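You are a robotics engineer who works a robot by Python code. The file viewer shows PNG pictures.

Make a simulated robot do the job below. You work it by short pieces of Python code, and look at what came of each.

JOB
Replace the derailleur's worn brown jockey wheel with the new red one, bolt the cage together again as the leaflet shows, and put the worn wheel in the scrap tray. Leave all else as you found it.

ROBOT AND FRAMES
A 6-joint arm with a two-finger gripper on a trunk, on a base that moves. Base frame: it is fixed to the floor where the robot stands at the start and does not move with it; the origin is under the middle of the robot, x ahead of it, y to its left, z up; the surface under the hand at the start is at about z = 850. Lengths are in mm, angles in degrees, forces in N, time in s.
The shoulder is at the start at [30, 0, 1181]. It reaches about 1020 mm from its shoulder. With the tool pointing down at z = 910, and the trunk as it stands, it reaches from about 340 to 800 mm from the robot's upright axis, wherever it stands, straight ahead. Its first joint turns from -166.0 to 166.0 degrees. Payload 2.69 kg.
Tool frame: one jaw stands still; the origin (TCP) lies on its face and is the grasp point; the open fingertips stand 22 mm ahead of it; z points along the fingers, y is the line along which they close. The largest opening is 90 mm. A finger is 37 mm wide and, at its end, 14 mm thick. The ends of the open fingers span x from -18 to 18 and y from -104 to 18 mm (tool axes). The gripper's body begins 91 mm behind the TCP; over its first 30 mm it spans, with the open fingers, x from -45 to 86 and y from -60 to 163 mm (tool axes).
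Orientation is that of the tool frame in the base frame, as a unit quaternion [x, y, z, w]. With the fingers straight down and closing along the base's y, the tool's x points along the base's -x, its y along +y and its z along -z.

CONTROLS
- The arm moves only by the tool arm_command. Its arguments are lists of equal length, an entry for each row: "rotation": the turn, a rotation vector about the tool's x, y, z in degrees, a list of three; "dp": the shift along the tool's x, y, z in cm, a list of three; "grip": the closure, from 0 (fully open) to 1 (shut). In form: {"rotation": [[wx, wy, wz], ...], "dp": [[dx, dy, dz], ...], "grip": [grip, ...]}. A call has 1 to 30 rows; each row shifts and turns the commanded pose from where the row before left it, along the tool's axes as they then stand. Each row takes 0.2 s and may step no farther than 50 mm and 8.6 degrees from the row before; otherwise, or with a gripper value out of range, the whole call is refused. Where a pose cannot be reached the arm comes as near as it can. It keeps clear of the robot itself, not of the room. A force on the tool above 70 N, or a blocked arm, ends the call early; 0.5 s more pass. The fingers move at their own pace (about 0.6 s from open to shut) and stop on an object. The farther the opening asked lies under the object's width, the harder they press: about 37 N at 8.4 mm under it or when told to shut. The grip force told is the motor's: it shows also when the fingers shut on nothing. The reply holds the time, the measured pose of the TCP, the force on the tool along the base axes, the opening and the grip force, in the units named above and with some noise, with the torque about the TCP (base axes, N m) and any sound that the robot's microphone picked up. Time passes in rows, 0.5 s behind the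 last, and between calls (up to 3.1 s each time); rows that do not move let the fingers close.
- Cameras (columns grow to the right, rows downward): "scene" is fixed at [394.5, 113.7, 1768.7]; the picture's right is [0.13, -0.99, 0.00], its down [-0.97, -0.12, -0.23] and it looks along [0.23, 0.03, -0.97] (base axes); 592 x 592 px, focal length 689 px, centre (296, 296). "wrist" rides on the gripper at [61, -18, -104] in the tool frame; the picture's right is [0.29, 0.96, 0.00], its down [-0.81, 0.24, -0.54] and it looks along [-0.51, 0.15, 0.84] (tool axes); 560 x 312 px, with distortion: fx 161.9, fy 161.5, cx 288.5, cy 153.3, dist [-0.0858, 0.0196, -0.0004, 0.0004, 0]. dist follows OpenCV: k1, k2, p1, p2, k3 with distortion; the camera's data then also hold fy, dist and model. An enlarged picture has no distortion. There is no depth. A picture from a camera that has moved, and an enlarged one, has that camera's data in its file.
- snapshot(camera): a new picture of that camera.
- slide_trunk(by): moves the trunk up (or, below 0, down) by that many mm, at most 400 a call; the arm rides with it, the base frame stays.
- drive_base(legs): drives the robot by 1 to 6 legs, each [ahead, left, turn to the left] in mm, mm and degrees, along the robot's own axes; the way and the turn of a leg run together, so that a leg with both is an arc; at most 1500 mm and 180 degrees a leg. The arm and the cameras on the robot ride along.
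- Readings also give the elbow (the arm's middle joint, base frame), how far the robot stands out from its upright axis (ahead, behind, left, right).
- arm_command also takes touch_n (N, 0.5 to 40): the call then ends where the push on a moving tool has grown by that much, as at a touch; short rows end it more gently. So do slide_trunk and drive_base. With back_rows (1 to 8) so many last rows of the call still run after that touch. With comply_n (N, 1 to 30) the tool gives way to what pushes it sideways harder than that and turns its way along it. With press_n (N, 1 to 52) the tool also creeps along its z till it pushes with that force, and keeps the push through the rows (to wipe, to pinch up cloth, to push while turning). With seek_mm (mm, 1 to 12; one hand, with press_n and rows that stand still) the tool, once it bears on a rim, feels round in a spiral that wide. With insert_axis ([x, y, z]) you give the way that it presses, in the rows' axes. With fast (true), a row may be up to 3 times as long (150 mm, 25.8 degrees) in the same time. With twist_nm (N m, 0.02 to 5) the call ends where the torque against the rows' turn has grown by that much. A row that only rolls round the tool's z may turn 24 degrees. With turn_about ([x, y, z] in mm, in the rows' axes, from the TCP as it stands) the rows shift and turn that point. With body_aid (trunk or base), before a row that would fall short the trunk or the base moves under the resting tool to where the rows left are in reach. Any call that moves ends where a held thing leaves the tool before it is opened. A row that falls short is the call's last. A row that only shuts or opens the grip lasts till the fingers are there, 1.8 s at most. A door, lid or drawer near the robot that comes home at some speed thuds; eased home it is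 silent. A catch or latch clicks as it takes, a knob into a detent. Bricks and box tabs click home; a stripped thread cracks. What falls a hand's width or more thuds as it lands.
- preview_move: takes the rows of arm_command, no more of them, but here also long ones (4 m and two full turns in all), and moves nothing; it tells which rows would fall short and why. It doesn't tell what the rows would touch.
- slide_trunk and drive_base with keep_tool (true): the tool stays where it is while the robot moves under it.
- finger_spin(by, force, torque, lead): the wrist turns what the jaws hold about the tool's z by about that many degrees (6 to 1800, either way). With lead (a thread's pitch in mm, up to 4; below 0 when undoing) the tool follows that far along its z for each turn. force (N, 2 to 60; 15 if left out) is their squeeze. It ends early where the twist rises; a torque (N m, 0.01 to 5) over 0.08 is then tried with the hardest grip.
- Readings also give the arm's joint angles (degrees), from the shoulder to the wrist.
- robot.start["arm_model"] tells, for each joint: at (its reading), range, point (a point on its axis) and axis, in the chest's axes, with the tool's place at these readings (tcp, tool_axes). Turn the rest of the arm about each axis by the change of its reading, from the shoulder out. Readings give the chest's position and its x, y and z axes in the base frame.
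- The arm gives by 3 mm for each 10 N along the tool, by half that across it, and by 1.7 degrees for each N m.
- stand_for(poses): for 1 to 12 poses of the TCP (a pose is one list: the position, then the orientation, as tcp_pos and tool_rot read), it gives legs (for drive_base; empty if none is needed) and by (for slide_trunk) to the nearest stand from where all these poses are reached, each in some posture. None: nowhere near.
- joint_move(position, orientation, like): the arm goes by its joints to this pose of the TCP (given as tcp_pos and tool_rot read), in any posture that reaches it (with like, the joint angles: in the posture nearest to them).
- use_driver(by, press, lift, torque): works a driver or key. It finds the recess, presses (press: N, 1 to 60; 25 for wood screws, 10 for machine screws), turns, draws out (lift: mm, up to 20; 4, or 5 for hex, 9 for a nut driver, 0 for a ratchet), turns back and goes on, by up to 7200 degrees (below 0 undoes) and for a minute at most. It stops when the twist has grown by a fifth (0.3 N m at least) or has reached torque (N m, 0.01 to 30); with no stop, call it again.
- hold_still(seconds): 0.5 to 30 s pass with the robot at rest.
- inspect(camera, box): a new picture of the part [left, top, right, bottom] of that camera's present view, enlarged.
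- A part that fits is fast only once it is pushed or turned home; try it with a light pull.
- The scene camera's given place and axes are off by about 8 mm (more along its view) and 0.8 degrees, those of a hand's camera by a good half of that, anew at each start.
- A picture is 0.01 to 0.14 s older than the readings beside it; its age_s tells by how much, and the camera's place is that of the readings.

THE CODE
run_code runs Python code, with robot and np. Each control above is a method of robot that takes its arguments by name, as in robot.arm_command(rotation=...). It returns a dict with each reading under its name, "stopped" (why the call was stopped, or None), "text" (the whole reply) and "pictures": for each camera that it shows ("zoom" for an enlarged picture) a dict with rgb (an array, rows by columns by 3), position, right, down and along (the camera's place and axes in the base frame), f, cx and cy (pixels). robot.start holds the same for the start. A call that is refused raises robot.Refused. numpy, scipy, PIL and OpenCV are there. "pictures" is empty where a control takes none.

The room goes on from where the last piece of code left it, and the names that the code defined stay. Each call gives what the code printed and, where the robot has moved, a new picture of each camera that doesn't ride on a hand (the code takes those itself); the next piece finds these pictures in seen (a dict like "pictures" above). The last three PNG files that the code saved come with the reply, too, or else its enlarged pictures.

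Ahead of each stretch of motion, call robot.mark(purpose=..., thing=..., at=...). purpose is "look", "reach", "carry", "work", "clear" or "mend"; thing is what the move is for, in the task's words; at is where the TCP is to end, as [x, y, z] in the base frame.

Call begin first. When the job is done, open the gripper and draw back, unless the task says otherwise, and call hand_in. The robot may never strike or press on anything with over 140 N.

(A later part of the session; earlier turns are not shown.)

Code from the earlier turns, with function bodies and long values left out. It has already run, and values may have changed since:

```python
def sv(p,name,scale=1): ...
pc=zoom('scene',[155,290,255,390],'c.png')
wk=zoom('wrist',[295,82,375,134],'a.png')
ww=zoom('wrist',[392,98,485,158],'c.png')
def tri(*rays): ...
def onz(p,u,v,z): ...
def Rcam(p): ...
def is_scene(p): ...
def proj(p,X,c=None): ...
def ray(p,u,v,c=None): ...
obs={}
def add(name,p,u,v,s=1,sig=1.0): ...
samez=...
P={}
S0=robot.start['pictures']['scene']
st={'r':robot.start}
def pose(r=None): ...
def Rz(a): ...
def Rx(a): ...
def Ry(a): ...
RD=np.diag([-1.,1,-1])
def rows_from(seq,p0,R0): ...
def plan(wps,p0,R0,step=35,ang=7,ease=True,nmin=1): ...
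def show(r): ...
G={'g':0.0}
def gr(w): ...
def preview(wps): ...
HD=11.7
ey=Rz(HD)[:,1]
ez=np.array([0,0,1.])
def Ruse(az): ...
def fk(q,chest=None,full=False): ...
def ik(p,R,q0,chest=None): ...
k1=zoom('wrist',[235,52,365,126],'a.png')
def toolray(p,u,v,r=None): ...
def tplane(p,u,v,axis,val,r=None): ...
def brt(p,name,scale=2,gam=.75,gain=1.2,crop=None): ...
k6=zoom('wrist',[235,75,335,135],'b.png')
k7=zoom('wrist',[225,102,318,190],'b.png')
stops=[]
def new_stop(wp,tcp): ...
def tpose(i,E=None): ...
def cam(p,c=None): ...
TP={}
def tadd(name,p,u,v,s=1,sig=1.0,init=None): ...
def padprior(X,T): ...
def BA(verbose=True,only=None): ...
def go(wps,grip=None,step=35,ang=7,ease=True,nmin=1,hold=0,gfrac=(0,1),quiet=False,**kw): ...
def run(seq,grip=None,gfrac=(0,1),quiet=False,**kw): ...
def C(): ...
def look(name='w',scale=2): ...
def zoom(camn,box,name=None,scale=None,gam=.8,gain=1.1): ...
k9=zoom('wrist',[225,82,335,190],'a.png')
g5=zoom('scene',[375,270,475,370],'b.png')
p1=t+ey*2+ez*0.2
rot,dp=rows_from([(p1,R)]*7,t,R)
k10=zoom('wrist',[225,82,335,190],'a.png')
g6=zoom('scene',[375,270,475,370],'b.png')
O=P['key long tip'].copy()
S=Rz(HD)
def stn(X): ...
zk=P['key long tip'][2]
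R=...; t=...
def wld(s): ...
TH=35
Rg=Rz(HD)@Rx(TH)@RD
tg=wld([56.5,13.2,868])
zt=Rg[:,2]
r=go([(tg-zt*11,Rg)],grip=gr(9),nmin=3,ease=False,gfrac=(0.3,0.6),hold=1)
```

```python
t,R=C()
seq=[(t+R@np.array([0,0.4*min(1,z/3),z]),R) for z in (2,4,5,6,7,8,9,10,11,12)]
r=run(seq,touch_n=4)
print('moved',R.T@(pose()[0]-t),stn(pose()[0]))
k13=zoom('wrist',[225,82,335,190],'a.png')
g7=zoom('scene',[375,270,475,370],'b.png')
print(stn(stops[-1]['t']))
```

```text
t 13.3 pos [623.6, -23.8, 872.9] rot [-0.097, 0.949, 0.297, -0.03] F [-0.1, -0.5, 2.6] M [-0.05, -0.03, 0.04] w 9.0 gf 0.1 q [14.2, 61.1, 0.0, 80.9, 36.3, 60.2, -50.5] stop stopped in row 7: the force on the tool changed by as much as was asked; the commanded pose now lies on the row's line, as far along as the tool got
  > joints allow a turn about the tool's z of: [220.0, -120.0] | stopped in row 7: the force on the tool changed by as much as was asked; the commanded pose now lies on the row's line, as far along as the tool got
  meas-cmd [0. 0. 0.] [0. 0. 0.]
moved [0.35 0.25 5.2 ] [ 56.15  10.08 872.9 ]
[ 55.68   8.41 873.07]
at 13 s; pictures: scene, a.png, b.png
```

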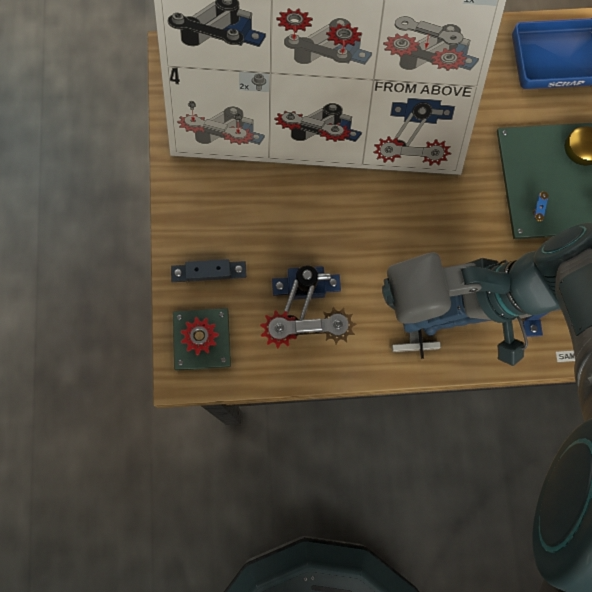

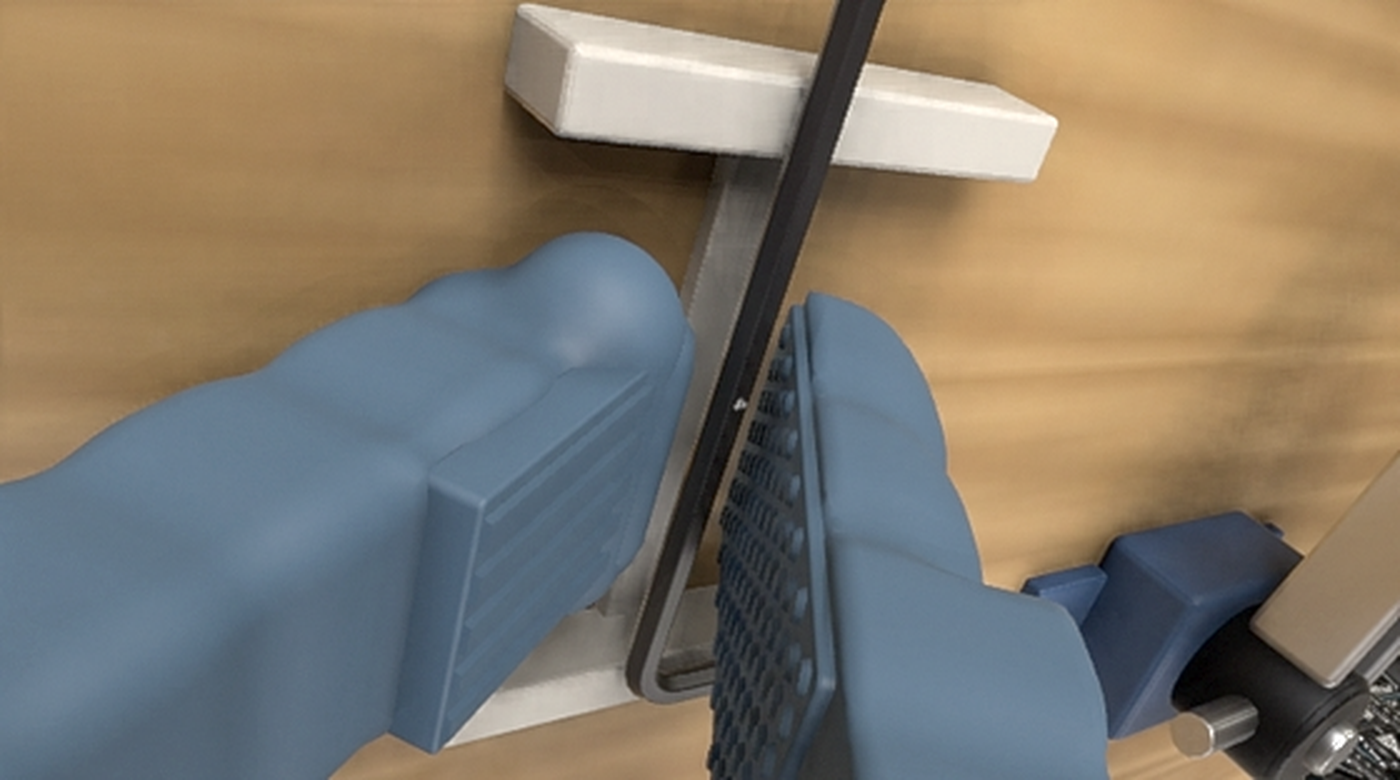

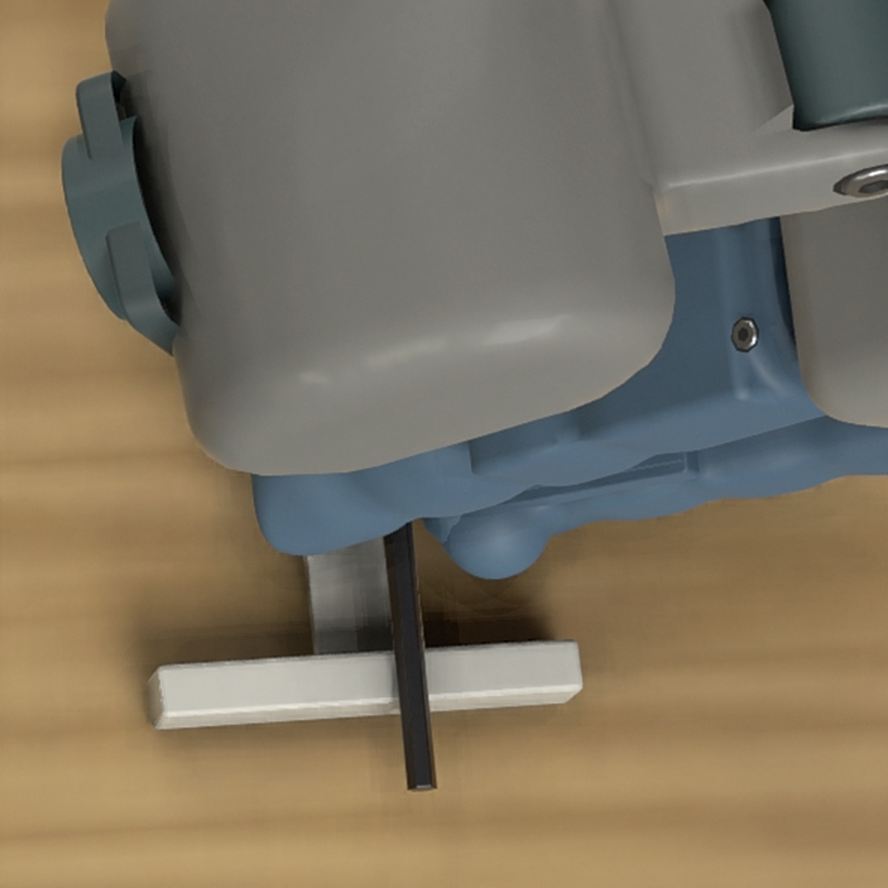

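```python
t,R=C()
seq=[(t+R@np.array([0,0,z]),R) for z in (0.5,1.5,3,4.5,4.5,4.5)]
r=run(seq,grip=gr(5.5),gfrac=(0,0.1))
print('moved',R.T@(pose()[0]-t),stn(pose()[0]), S.T@r['wrist_force'],S.T@r['moment'])
k14=zoom('wrist',[225,82,335,190],'a.png')
g8=zoom('scene',[375,270,475,370],'b.png')
print(stn(stops[-1]['t']))
```

```text
t 14.6 pos [624.7, -20.9, 869.1] rot [-0.096, 0.949, 0.297, -0.03] F [0.5, -0.3, 1.9] M [-0.08, -0.06, 0.02] w 5.2 gf 0.0 q [13.9, 61.4, 0.0, 80.9, 36.5, 59.9, -50.5] stop None
  > mean force: [0.46, -1.12, 2.4] | joints allow a turn about the tool's z of: [220.0, -120.0]
  meas-cmd [ 1.62  0.39 -0.1 ] [-0.    0.03 -0.11]
moved [-1.66 -0.02  4.62] [ 57.82  12.7  869.1 ] [ 0.43 -0.4   1.9 ] [-0.09 -0.04  0.02]
[ 55.57  11.78 870.03]
at 15 s; pictures: scene, a.png, b.png
```

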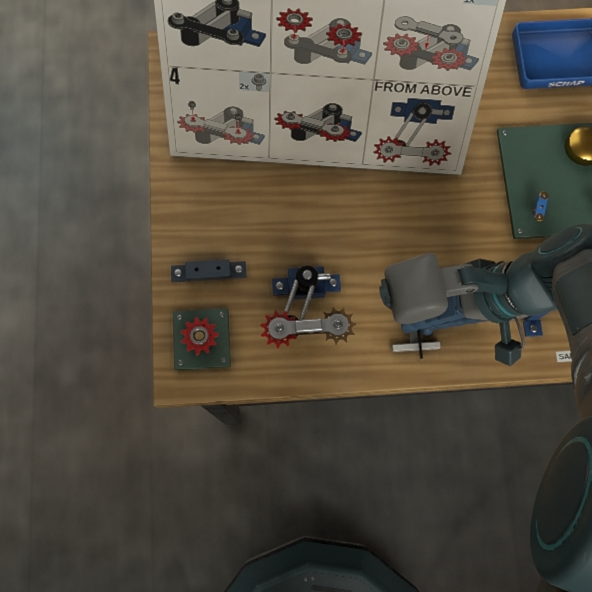

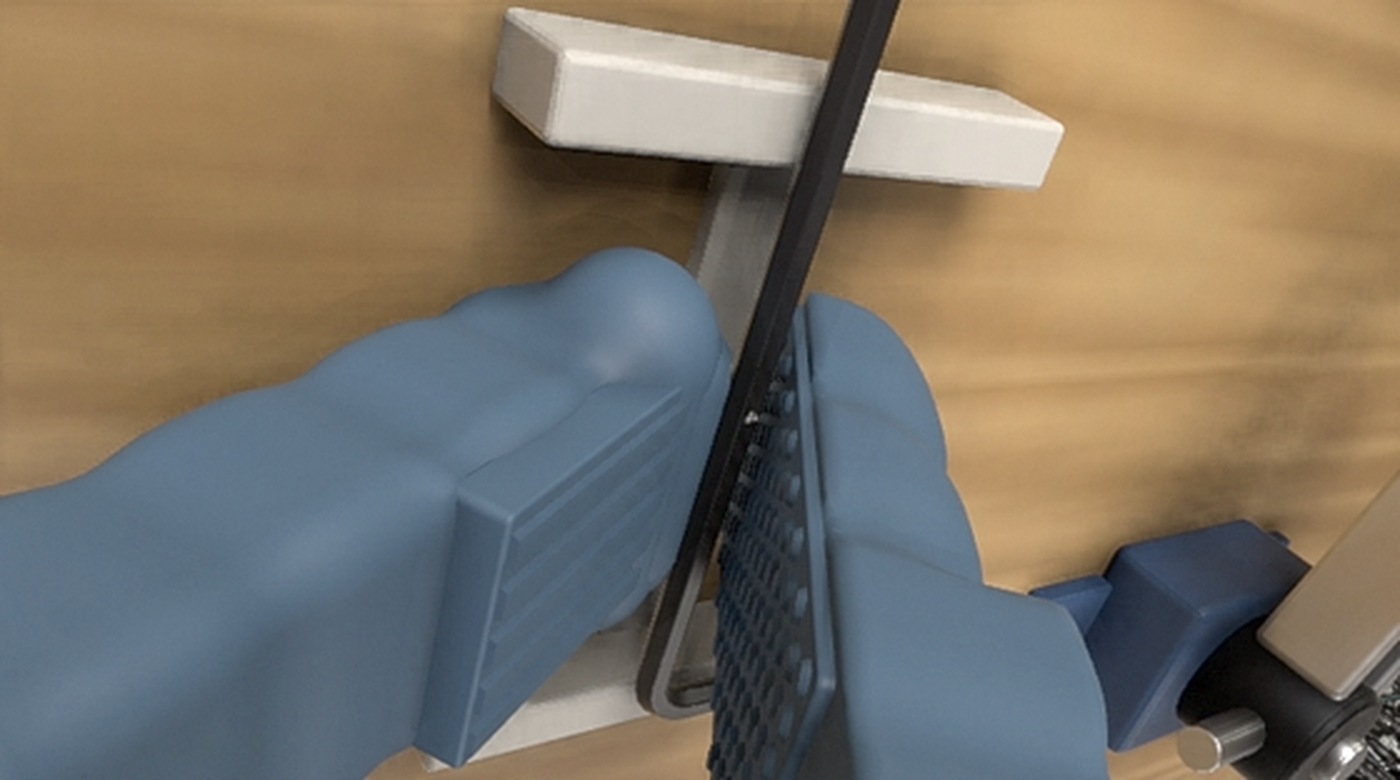

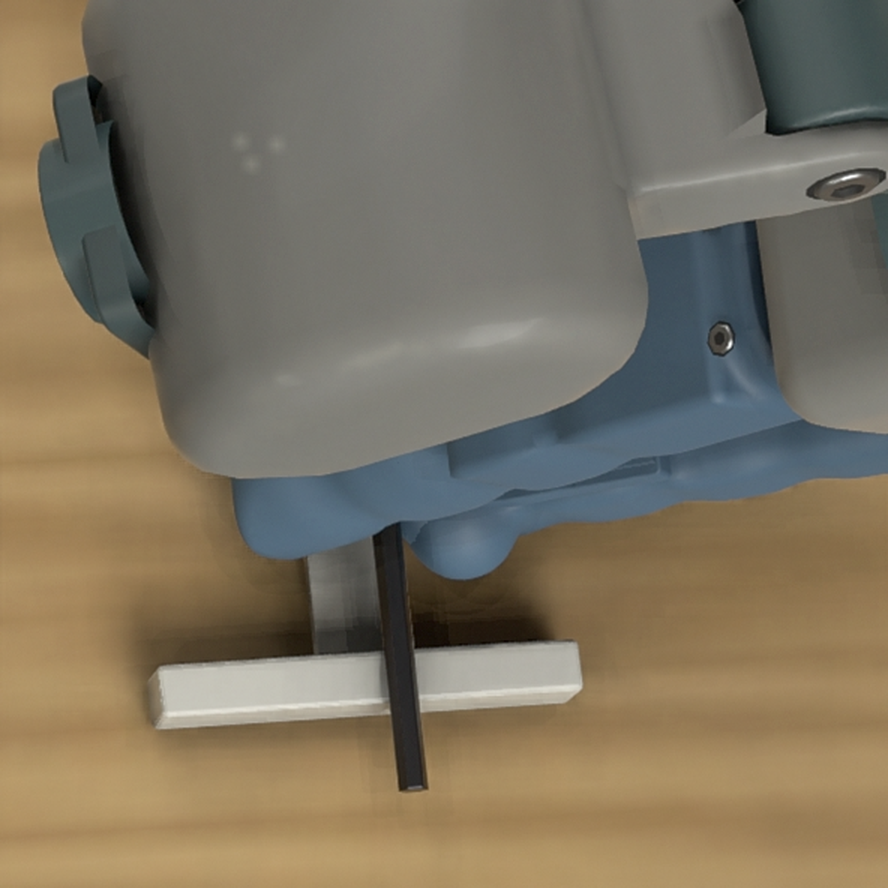

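```python
t,R=C()
p1=t+R@np.array([0,-0.5,2.2])
rot,dp=rows_from([(p1,R)]*6,t,R)
r=robot.arm_command(rotation=rot,dp=dp,grip=[G['g']]*3+[1]*3);st['r']=r;st['cmd']=(p1,R);G['g']=1;show(r)
print(stn(pose()[0]), S.T@r['wrist_force'],S.T@r['moment'])
k15=zoom('wrist',[225,82,335,190],'a.png')
g9=zoom('scene',[375,270,475,370],'b.png')
```

```text
t 16.1 pos [624.0, -20.3, 869.7] rot [-0.095, 0.948, 0.302, -0.03] F [0.5, -1.2, 2.4] M [0.03, -0.02, -0.01] w 4.3 gf 33.9 q [14.0, 61.8, 0.0, 80.6, 36.9, 60.2, -50.9] stop None
  > mean force: [0.04, -1.59, 4.3] | joints allow a turn about the tool's z of: [220.0, -120.0]
[ 57.25  13.42 869.7 ] [ 0.25 -1.28  2.4 ] [ 0.03 -0.03 -0.01]
at 16 s; pictures: scene, a.png, b.png
```

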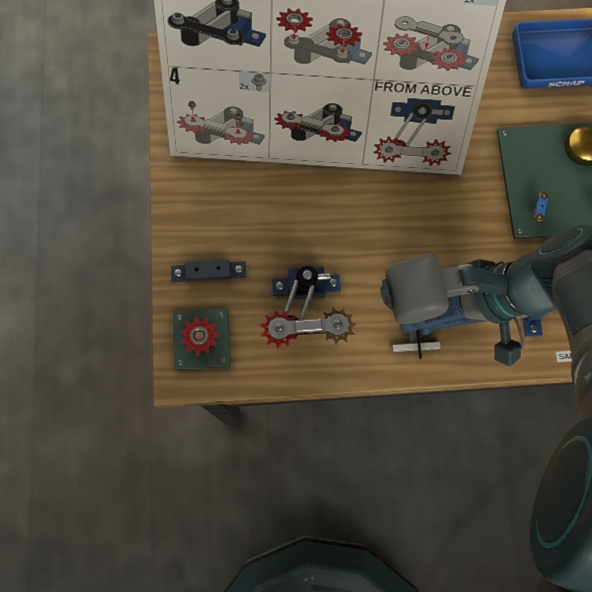

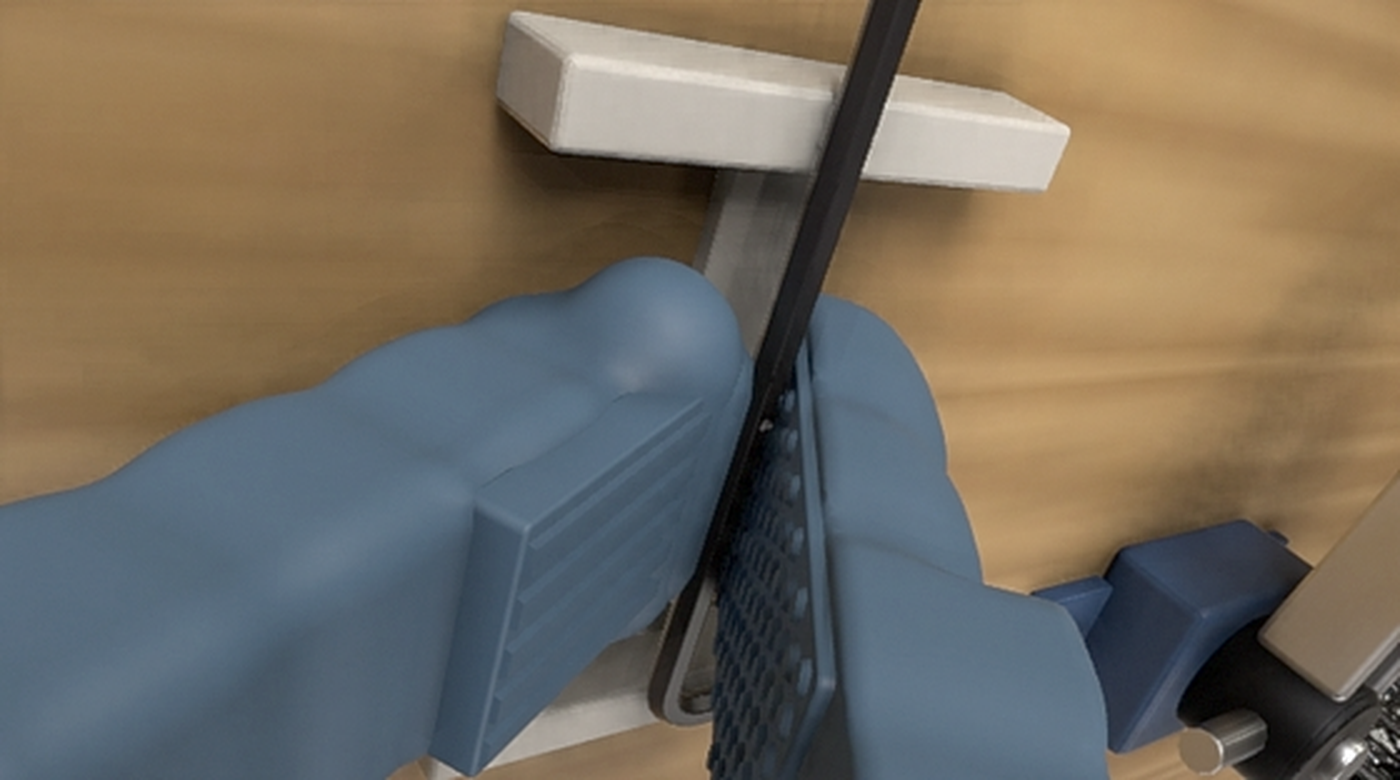

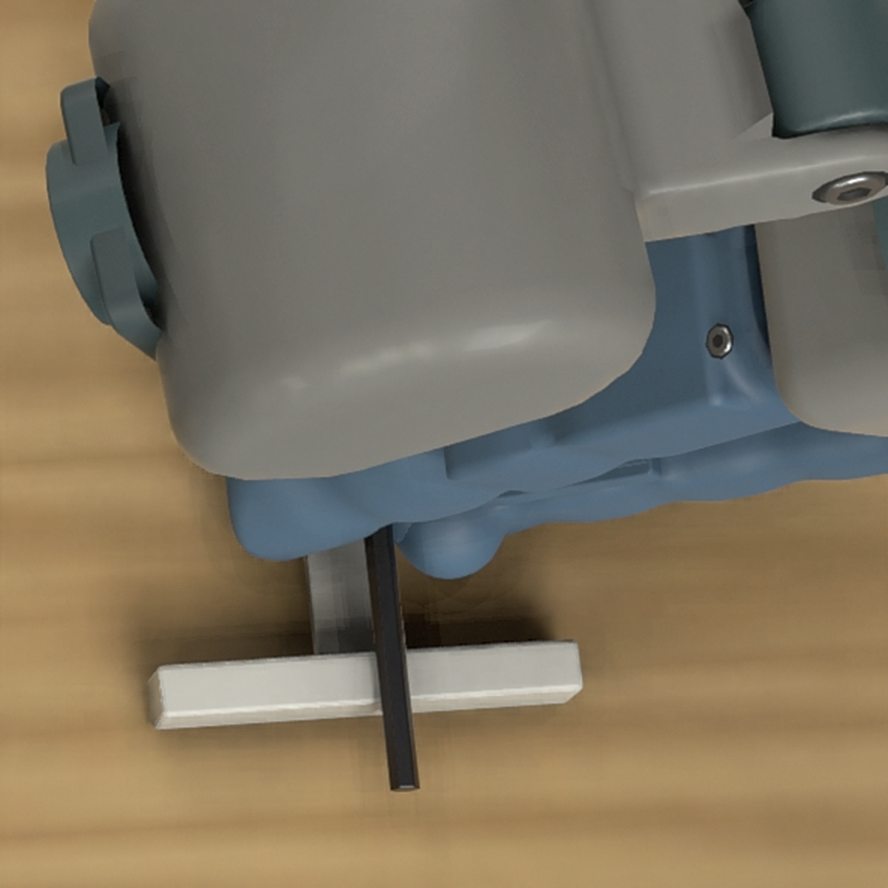

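```python
print([stn(P[k]) for k in ('bolt R','bolt L','hole R','hole L','new wheel')])
THE=33
def Ruse(az,th=THE):return Rz(HD+az)@Rx(th-90)@RD
def tipT(th=THE):return np.array([-35.6,-2.2,2])+33.7*np.array([0,np.cos(np.radians(th)),np.sin(np.radians(th))])
Rh=Ruse(20);th_=P['hole R']-Rh@tipT()
t,R=C()
mid=(wld([98,150,1005]),Rz(HD+10)@Rx(-8)@RD)
q=st['r']['joint angles']
for p_,R_ in [mid,(th_+ez*80,Rh),(th_,Rh),(th_-ez*12,Rh)]:
    q,e=ik(p_,R_,q);print(q,e,stn(p_+R_@[0,163,-100]))
preview([(t+ez*50,R),mid,(th_+ez*80,Rh),(th_-ez*12,Rh)])
robot.mark(purpose='carry',thing='hex key',at=th_.tolist())
r=go([(t+ez*12,R),(t+ez*70+ey*15,R),mid],step=25,ang=6)
m1=look();sv(m1,'a.png',2)
```

```text
[array([ 42.48, 124.03, 925.38]), array([ 42.36, 197.75, 925.35]), array([143.1 , 275.93, 865.95]), array([143.01, 305.94, 865.9 ]), array([ 47.43, 303.4 , 881.82])]
[-14.48  42.28   0.    88.55 -10.63  48.62  -0.22] 4.786599325714664e-13 [  67.55  322.67 1081.34]
[-40.01  57.22   0.    82.49 -61.84  70.32  47.22] 1.2088694454223576e-12 [ 49.61 428.69 896.65]
[-40.    65.92   0.    78.85 -63.56  67.99  52.03] 2.6869636736737127e-13 [ 49.61 428.69 816.65]
[-40.    67.31   0.    78.07 -63.78  67.72  52.62] 2.8812447160280685e-12 [ 49.61 428.69 804.65]
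every row is in reach
t 19.8 pos [636.1, 122.6, 1005.0] rot [-0.184, 0.981, -0.064, 0.014] F [1.0, -0.1, -0.1] M [-0.02, 0.0, -0.01] w 4.3 gf 34.5 q [-14.3, 41.7, 0.0, 88.9, -9.9, 48.5, -0.5] stop None
  > joints allow a turn about the tool's z of: [170.0, -170.0]
  meas-cmd [-0.11  0.9   0.  ] [ 0.54 -0.03 -0.44]
at 20 s; pictures: scene, a.png
```

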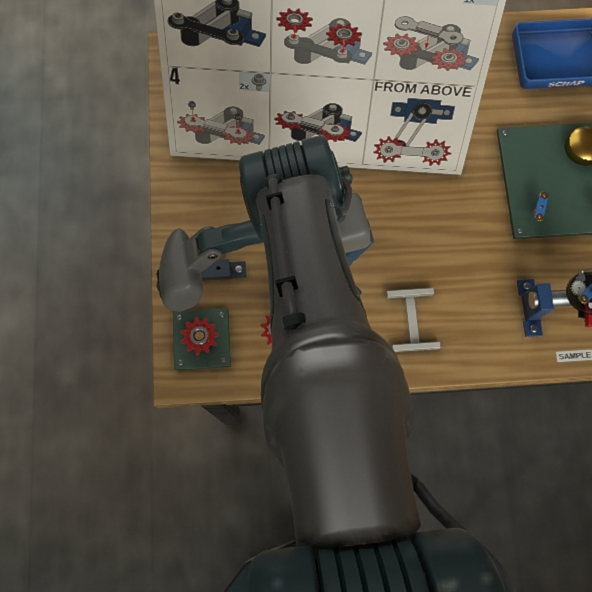

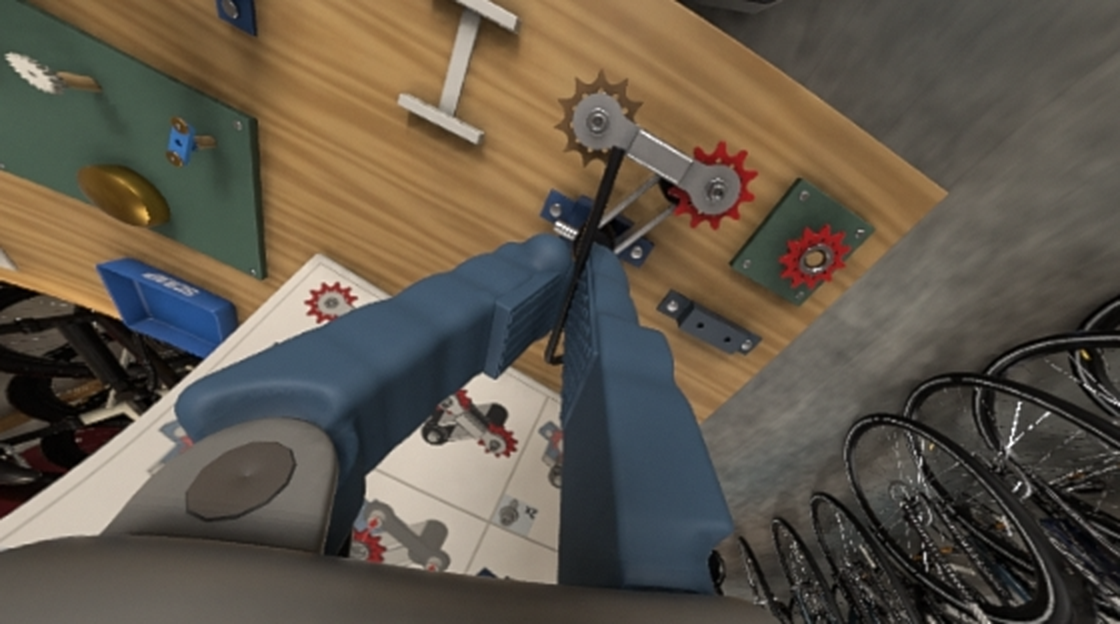

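```python
m2=zoom('wrist',[283,45,380,110],'a.png')
m3=zoom('wrist',[325,128,415,182],'b.png')
m4=zoom('wrist',[355,85,448,150],'c.png')
```

```text
at 20 s; pictures: a.png, b.png, c.png
```

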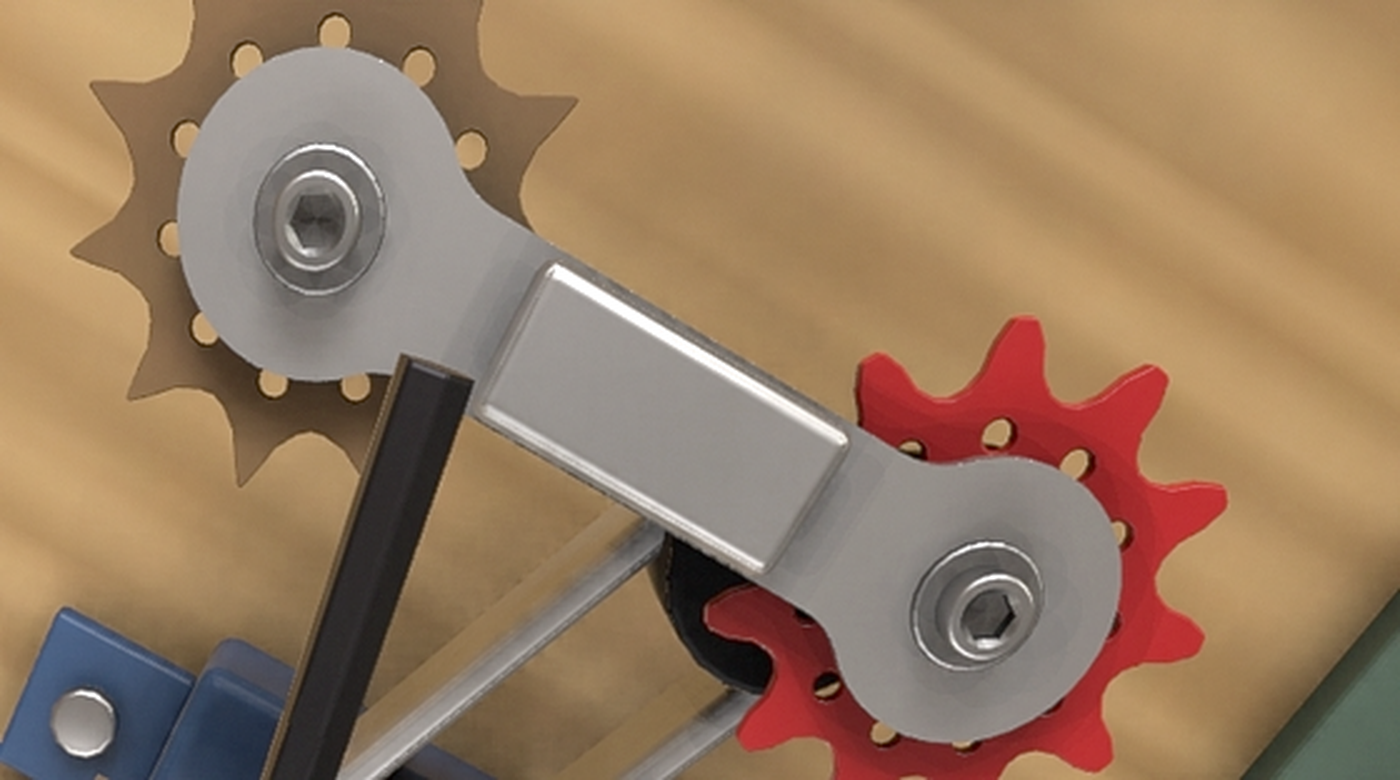

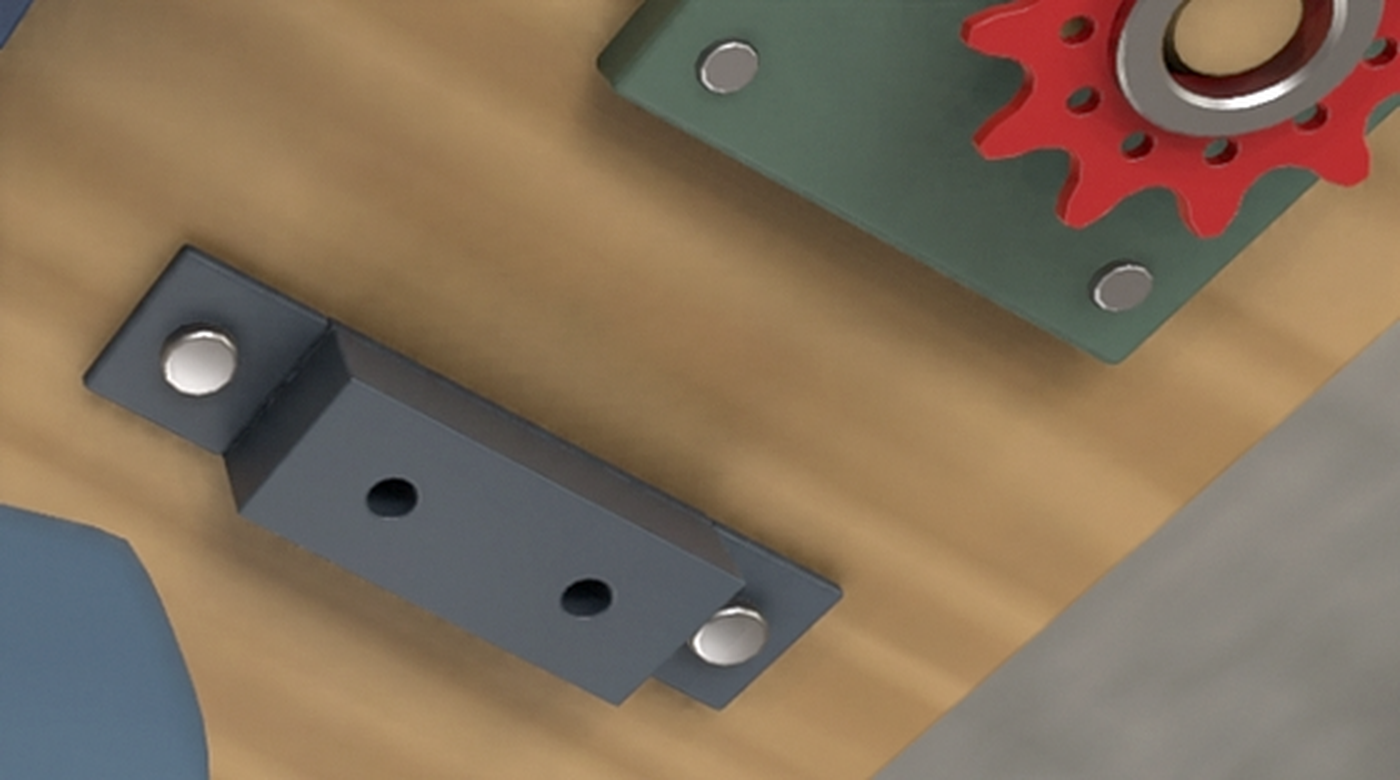

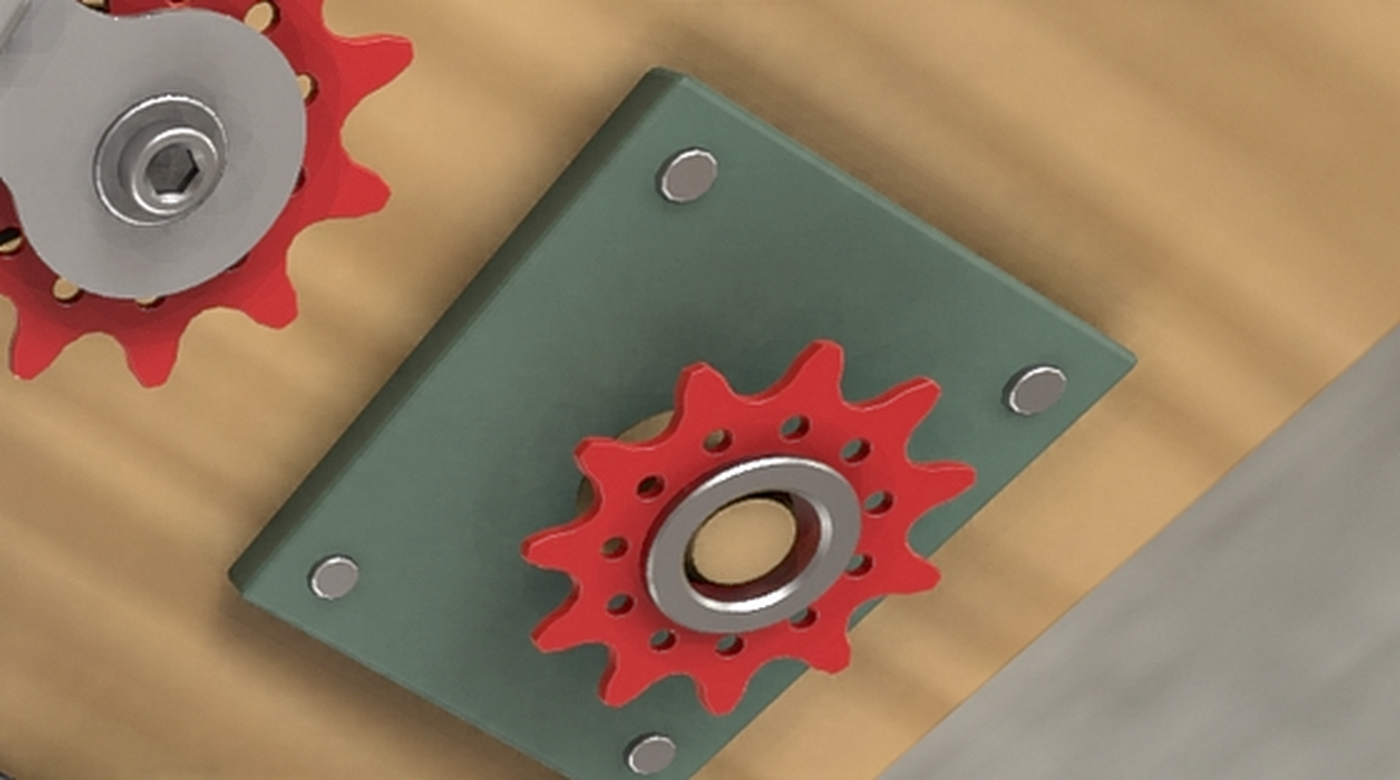

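```python
add('bolt R',m2,316,220,2.5,.7);add('bolt L',m2,991,614,2.5,.7);add('rivet R',m2,84,723,2.5);add('brown tooth',m2,70,253,2.5,50);obs['brown tooth'].pop()
add('hole R',m3,392,497,2.5,.7);add('hole L',m3,587,597,2.5,.7);add('holder rivet R',m3,200,363,2.5);add('holder foot corner',m3,86,383,2.5,1.5)
add('green rivet',m4,689,176,2.5);add('green rivet2',m4,1038,391,2.5);add('new wheel',m4,755,546,2.5)
add('green rivet3',m4,336,578,2.5);add('green rivet3',m3,730,67,2.5);add('green rivet3',pc,394,145);add('green rivet3',ww,367,337,2)
add('green rivet4',m4,652,754,2.5);add('green rivet4',m3,1124,287,2.5);add('green rivet4',pc,144,160)
samez+=[('green rivet','green rivet3'),('green rivet','green rivet4')]
BA(only=['bolt R','bolt L','hole R','hole L','new wheel','green rivet','holder foot corner','label corner','key long tip','pad nf'])
print([stn(P[k]) for k in ('bolt R','bolt L','hole R','hole L','new wheel')])
print('table edge',stn(onz(m3,1400/2.5,326/2.5,850)),stn(onz(m3,875/2.5,779/2.5,850)))
Rh=Ruse(26);th_=P['hole L']-Rh@tipT()
q=st['r']['joint angles']
for p_,R_ in [(th_+ez*80,Rh),(th_-ez*12,Rh)]:
    q,e=ik(p_,R_,q);print(q,e,[stn(p_+R_@h) for h in ([45,110,-91],[45,163,-91],[86,0,-91])])
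```

```text
cal {'s': array([-2.89, -3.41, -1.83,  1.33,  0.16, -0.72]), 'w': array([ 1.27, -1.74, -1.49, -0.47,  0.03,  0.16])} sd [2.91 2.76 2.7  0.17 0.18 0.15 0.72 0.94 1.45 0.12 0.14 0.16] cost 36.93461995294197
 stop e [ 0.  0. -0.  0. -0.  0.] tcp-camderived [ 0.12  1.73 -0.17]
 stop e [ 0.  0.  0.  0. -0. -0.] tcp-camderived [ 2.02  1.35 -0.93]
 stop e [ 0.  0. -0. -0.  0. -0.] tcp-camderived [1.04 0.51 1.22]
 stop e [-0.09  0.36 -0.51 -0.01  0.01  0.04] tcp-camderived [-0.75  2.24 -0.57]
key long tip [571.37 -44.09 865.68] sd [1.07 1.03 1.04] res [0.4 0.2 0.2 0.1]
bolt R [587.7   85.48 925.74] sd [1.06 0.95 0.94] res [0.4 0.5 0.7 1.3 0.4 0.2]
bolt L [572.65 157.69 925.74] sd [1.11 0.97 0.96] res [0.2 0.2 0.6 0.1]
hole R [655.32 254.62 866.7 ] sd [1.26 1.13 1.03] res [0.9 0.  0.8 0.6 0.2]
hole L [649.21 284.01 866.67] sd [1.3  1.19 1.04] res [0.8 0.4 0.4 0.4 0.1]
holder foot corner [673.83 220.92 853.03] sd [1.27 1.16 1.24] res [0.6 1.  0.8]
new wheel [556.29 262.1  882.39] sd [1.23 1.17 1.12] res [1.1 0.4 3.1 0.3]
green rivet [531.92 228.09 860.69] sd [1.2  1.1  1.03] res [0.5 0.3 0.5 1.1 0.3]
label corner [ 606.33 -215.25  849.92] sd [1.29 1.43 1.79] res [0.4 0.3]
pad nf [15.43  1.27 19.42] sd [0.51 0.71 1.83] res [0.2]
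[array([ 43.15, 124.37, 925.74]), array([ 43.06, 198.13, 925.74]), array([143.67, 276.28, 866.7 ]), array([143.65, 306.3 , 866.67]), array([ 48.22, 303.69, 882.39])]
table edge [ 69.78 371.57 850.  ] [155.7  371.36 850.  ]
[-42.    56.46   0.    83.92 -64.67  67.64  46.65] 1.7798445119380412e-12 [array([ 10.23, 396.  , 936.92]), array([ -2.43, 421.94, 892.47]), array([  -0.36,  324.18, 1029.17])]
[-42.    66.59   0.    79.57 -66.97  65.28  52.4 ] 8.715608032544392e-13 [array([ 10.23, 396.  , 844.92]), array([ -2.43, 421.94, 800.47]), array([ -0.36, 324.18, 937.17])]
at 20 s; pictures: none, as the robot has not moved
```

```python
robot.mark(purpose='carry',thing='hex key',at=th_.tolist())
r=go([(th_+ez*95,Rh),(th_+ez*60,Rh)],step=30,ang=6)
r=go([(th_+ez*22,Rh)],step=8,touch_n=3,ease=False)
n1=zoom('wrist',[225,65,345,195],'a.png')
c=proj(S0,P['hole L']);print(c)
n2=zoom('scene',[c[0]-45,c[1]-35,c[0]+55,c[1]+65],'b.png',2)
```

```text
t 22.7 pos [620.0, 263.3, 960.6] rot [-0.283, 0.833, -0.451, 0.151] F [-0.1, -0.8, -0.1] M [-0.01, -0.03, 0.05] w 4.3 gf 34.3 q [-42.1, 57.8, 0.0, 83.9, -64.8, 67.1, 48.0] stop None
  > joints allow a turn about the tool's z of: [120.0, -220.0]
  meas-cmd [ 0.71 -1.22  0.99] [ 0.04  0.29 -0.29]
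t 24.6 pos [619.6, 265.4, 922.2] rot [-0.283, 0.833, -0.451, 0.151] F [0.5, -0.2, -0.4] M [-0.01, -0.01, 0.0] w 4.3 gf 34.2 q [-42.1, 61.9, 0.0, 82.2, -65.7, 66.1, 50.4] stop None
  > joints allow a turn about the tool's z of: [120.0, -220.0]
  meas-cmd [0.31 0.88 0.59] [ 0.04  0.29 -0.29]
[196.57 269.3 ]
at 25 s; pictures: scene, a.png, b.png
```

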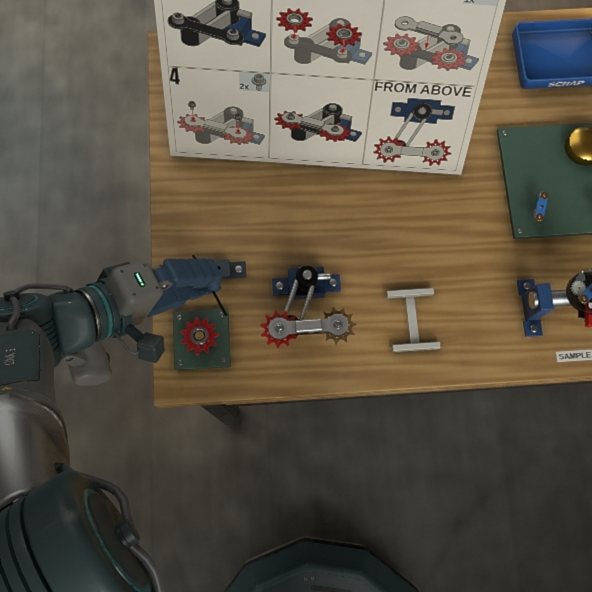

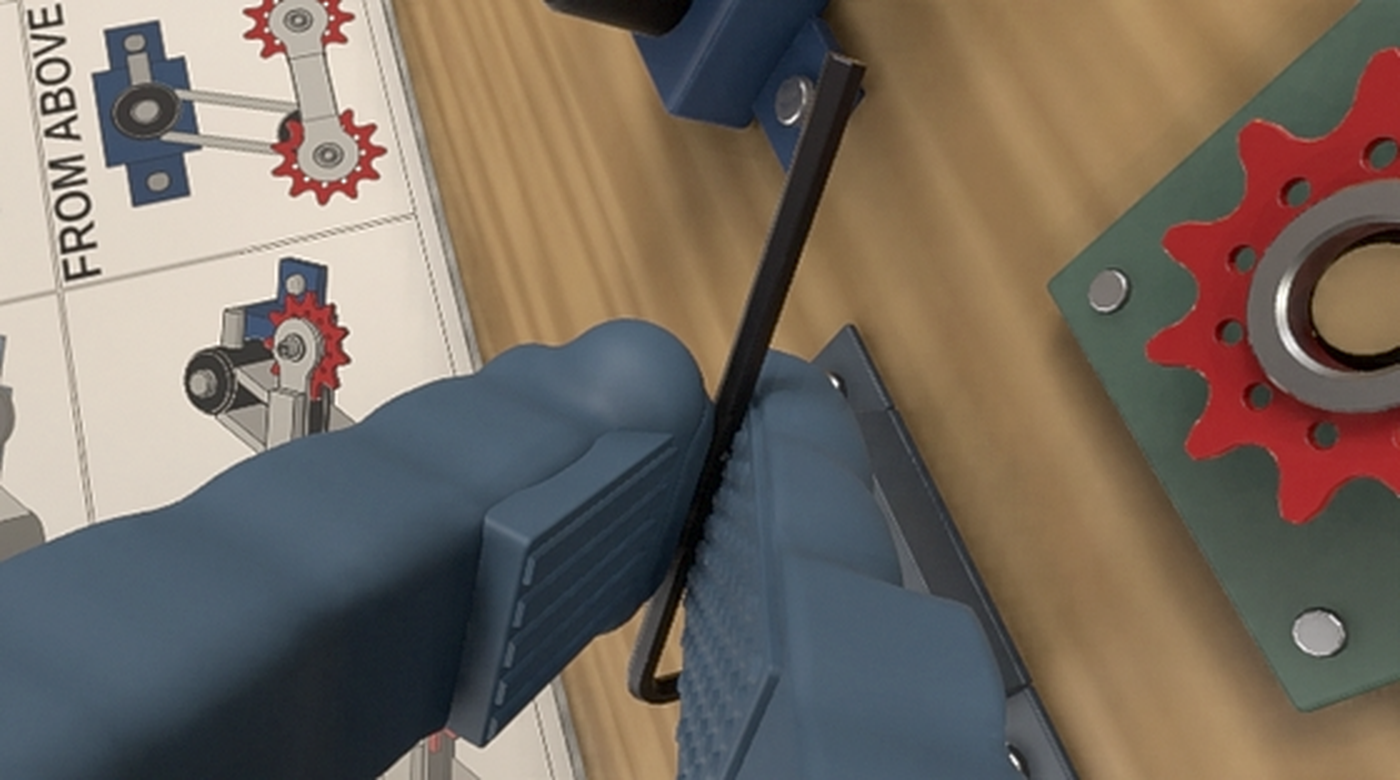

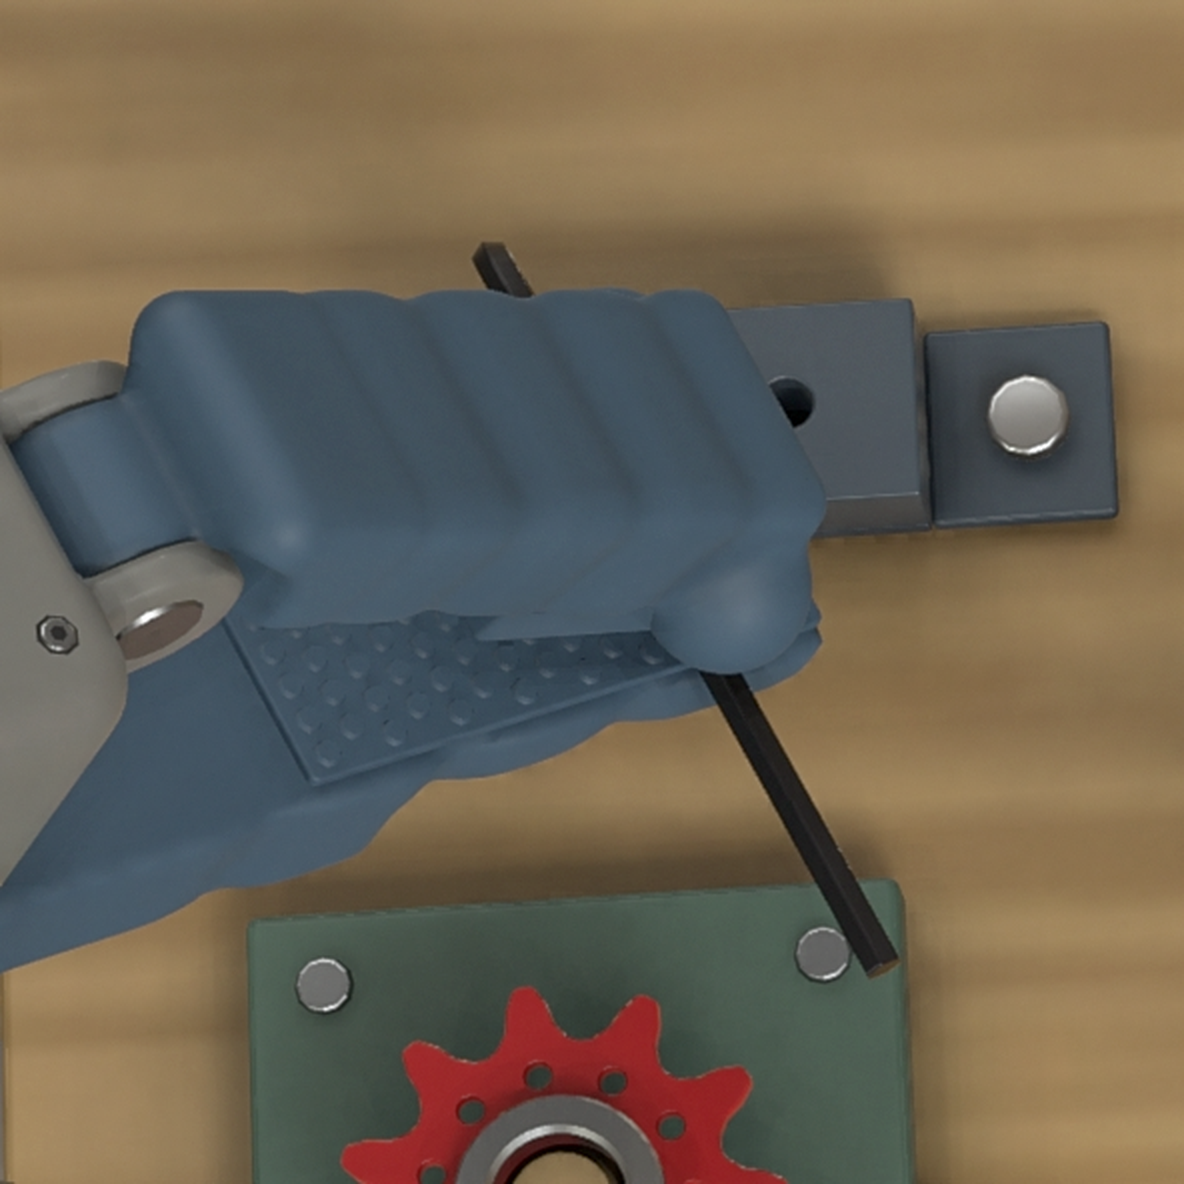

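```python
brt(n2,'a.png',9,.6,1.1,crop=(205,95,305,175))
n3=zoom('wrist',[255,152,305,195]);brt(n3,'b.png',2.5,.55,1.2)
add('hole R',n2,788,402,2,50);obs['hole R'].pop()
add('green rivet3',n1,1110,290,2.5);add('green rivet4',n1,1319,633,2.5)
tadd('ktip',n1,850,58,2.5,1,(56,-2,2));tadd('ktip',n2,882,969,2,1)
BA(only=['hole L','ktip','green rivet3','green rivet4'])
t,R=tpose(len(stops)-1);print(stn(t),stn(C()[0]))
print(n3['f'],n3['cx'],n3['cy'])
for x in [(-35.6,-2.2,2),tipT(30),tipT(35),(-35.6,-2.2+16*.84,2+16*.545),(56.5,-2.2,2)]:print(x,(proj(n2,t+R@np.array(x))-[205,95])*9,proj(n3,t+R@np.array(x))*2.5)
```

```text
cal {'s': array([-2.96, -3.86, -2.87,  1.32,  0.12, -0.63]), 'w': array([ 1.51, -1.89, -1.27, -0.51,  0.02,  0.25])} sd [2.88 2.59 2.57 0.16 0.17 0.13 0.7  0.88 1.29 0.11 0.12 0.14] cost 38.002256739876
 stop e [-0.  0.  0.  0.  0.  0.] tcp-camderived [ 2.02  1.35 -0.93]
 stop e [ 0. -0. -0. -0. -0.  0.] tcp-camderived [1.04 0.51 1.22]
 stop e [ 0.18  0.67 -0.29  0.02  0.    0.03] tcp-camderived [-0.75  2.24 -0.57]
 stop e [-0.31 -0.37 -0.11 -0.01  0.    0.  ] tcp-camderived [-1.88  1.5  -2.45]
hole L [649.82 284.95 866.5 ] sd [1.2  0.93 0.81] res [0.7 0.3 0.4 0.5 0.1]
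green rivet3 [593.13 241.61 860.49] sd [1.14 0.83 0.75] res [0.5 0.1 0.4 0.5 0.1]
green rivet4 [581.74 297.64 860.46] sd [1.19 0.88 0.8 ] res [0.1 0.1 0.1 0.2]
ktip [56.13 -0.61  3.88] sd [1.09 0.7  0.97] res [0.1 0.1]
[112.04 291.94 924.54] [110.39 293.28 921.61]
1160.5 341.6 9.0
(-35.6, -2.2, 2) [295.71 280.9 ] [564.66 533.36]
[-35.6   26.99  18.85] [420.78 730.72] [1097.88  433.99]
[-35.6   25.41  21.33] [525.06 675.79] [1068.19  398.88]
(-35.6, 11.239999999999998, 10.72) [386.44 483.13] [826.64 472.19]
(56.5, -2.2, 2) [2095.43 3509.48] [ 1217.29 -1464.88]
at 25 s; pictures: a.png, b.png
```

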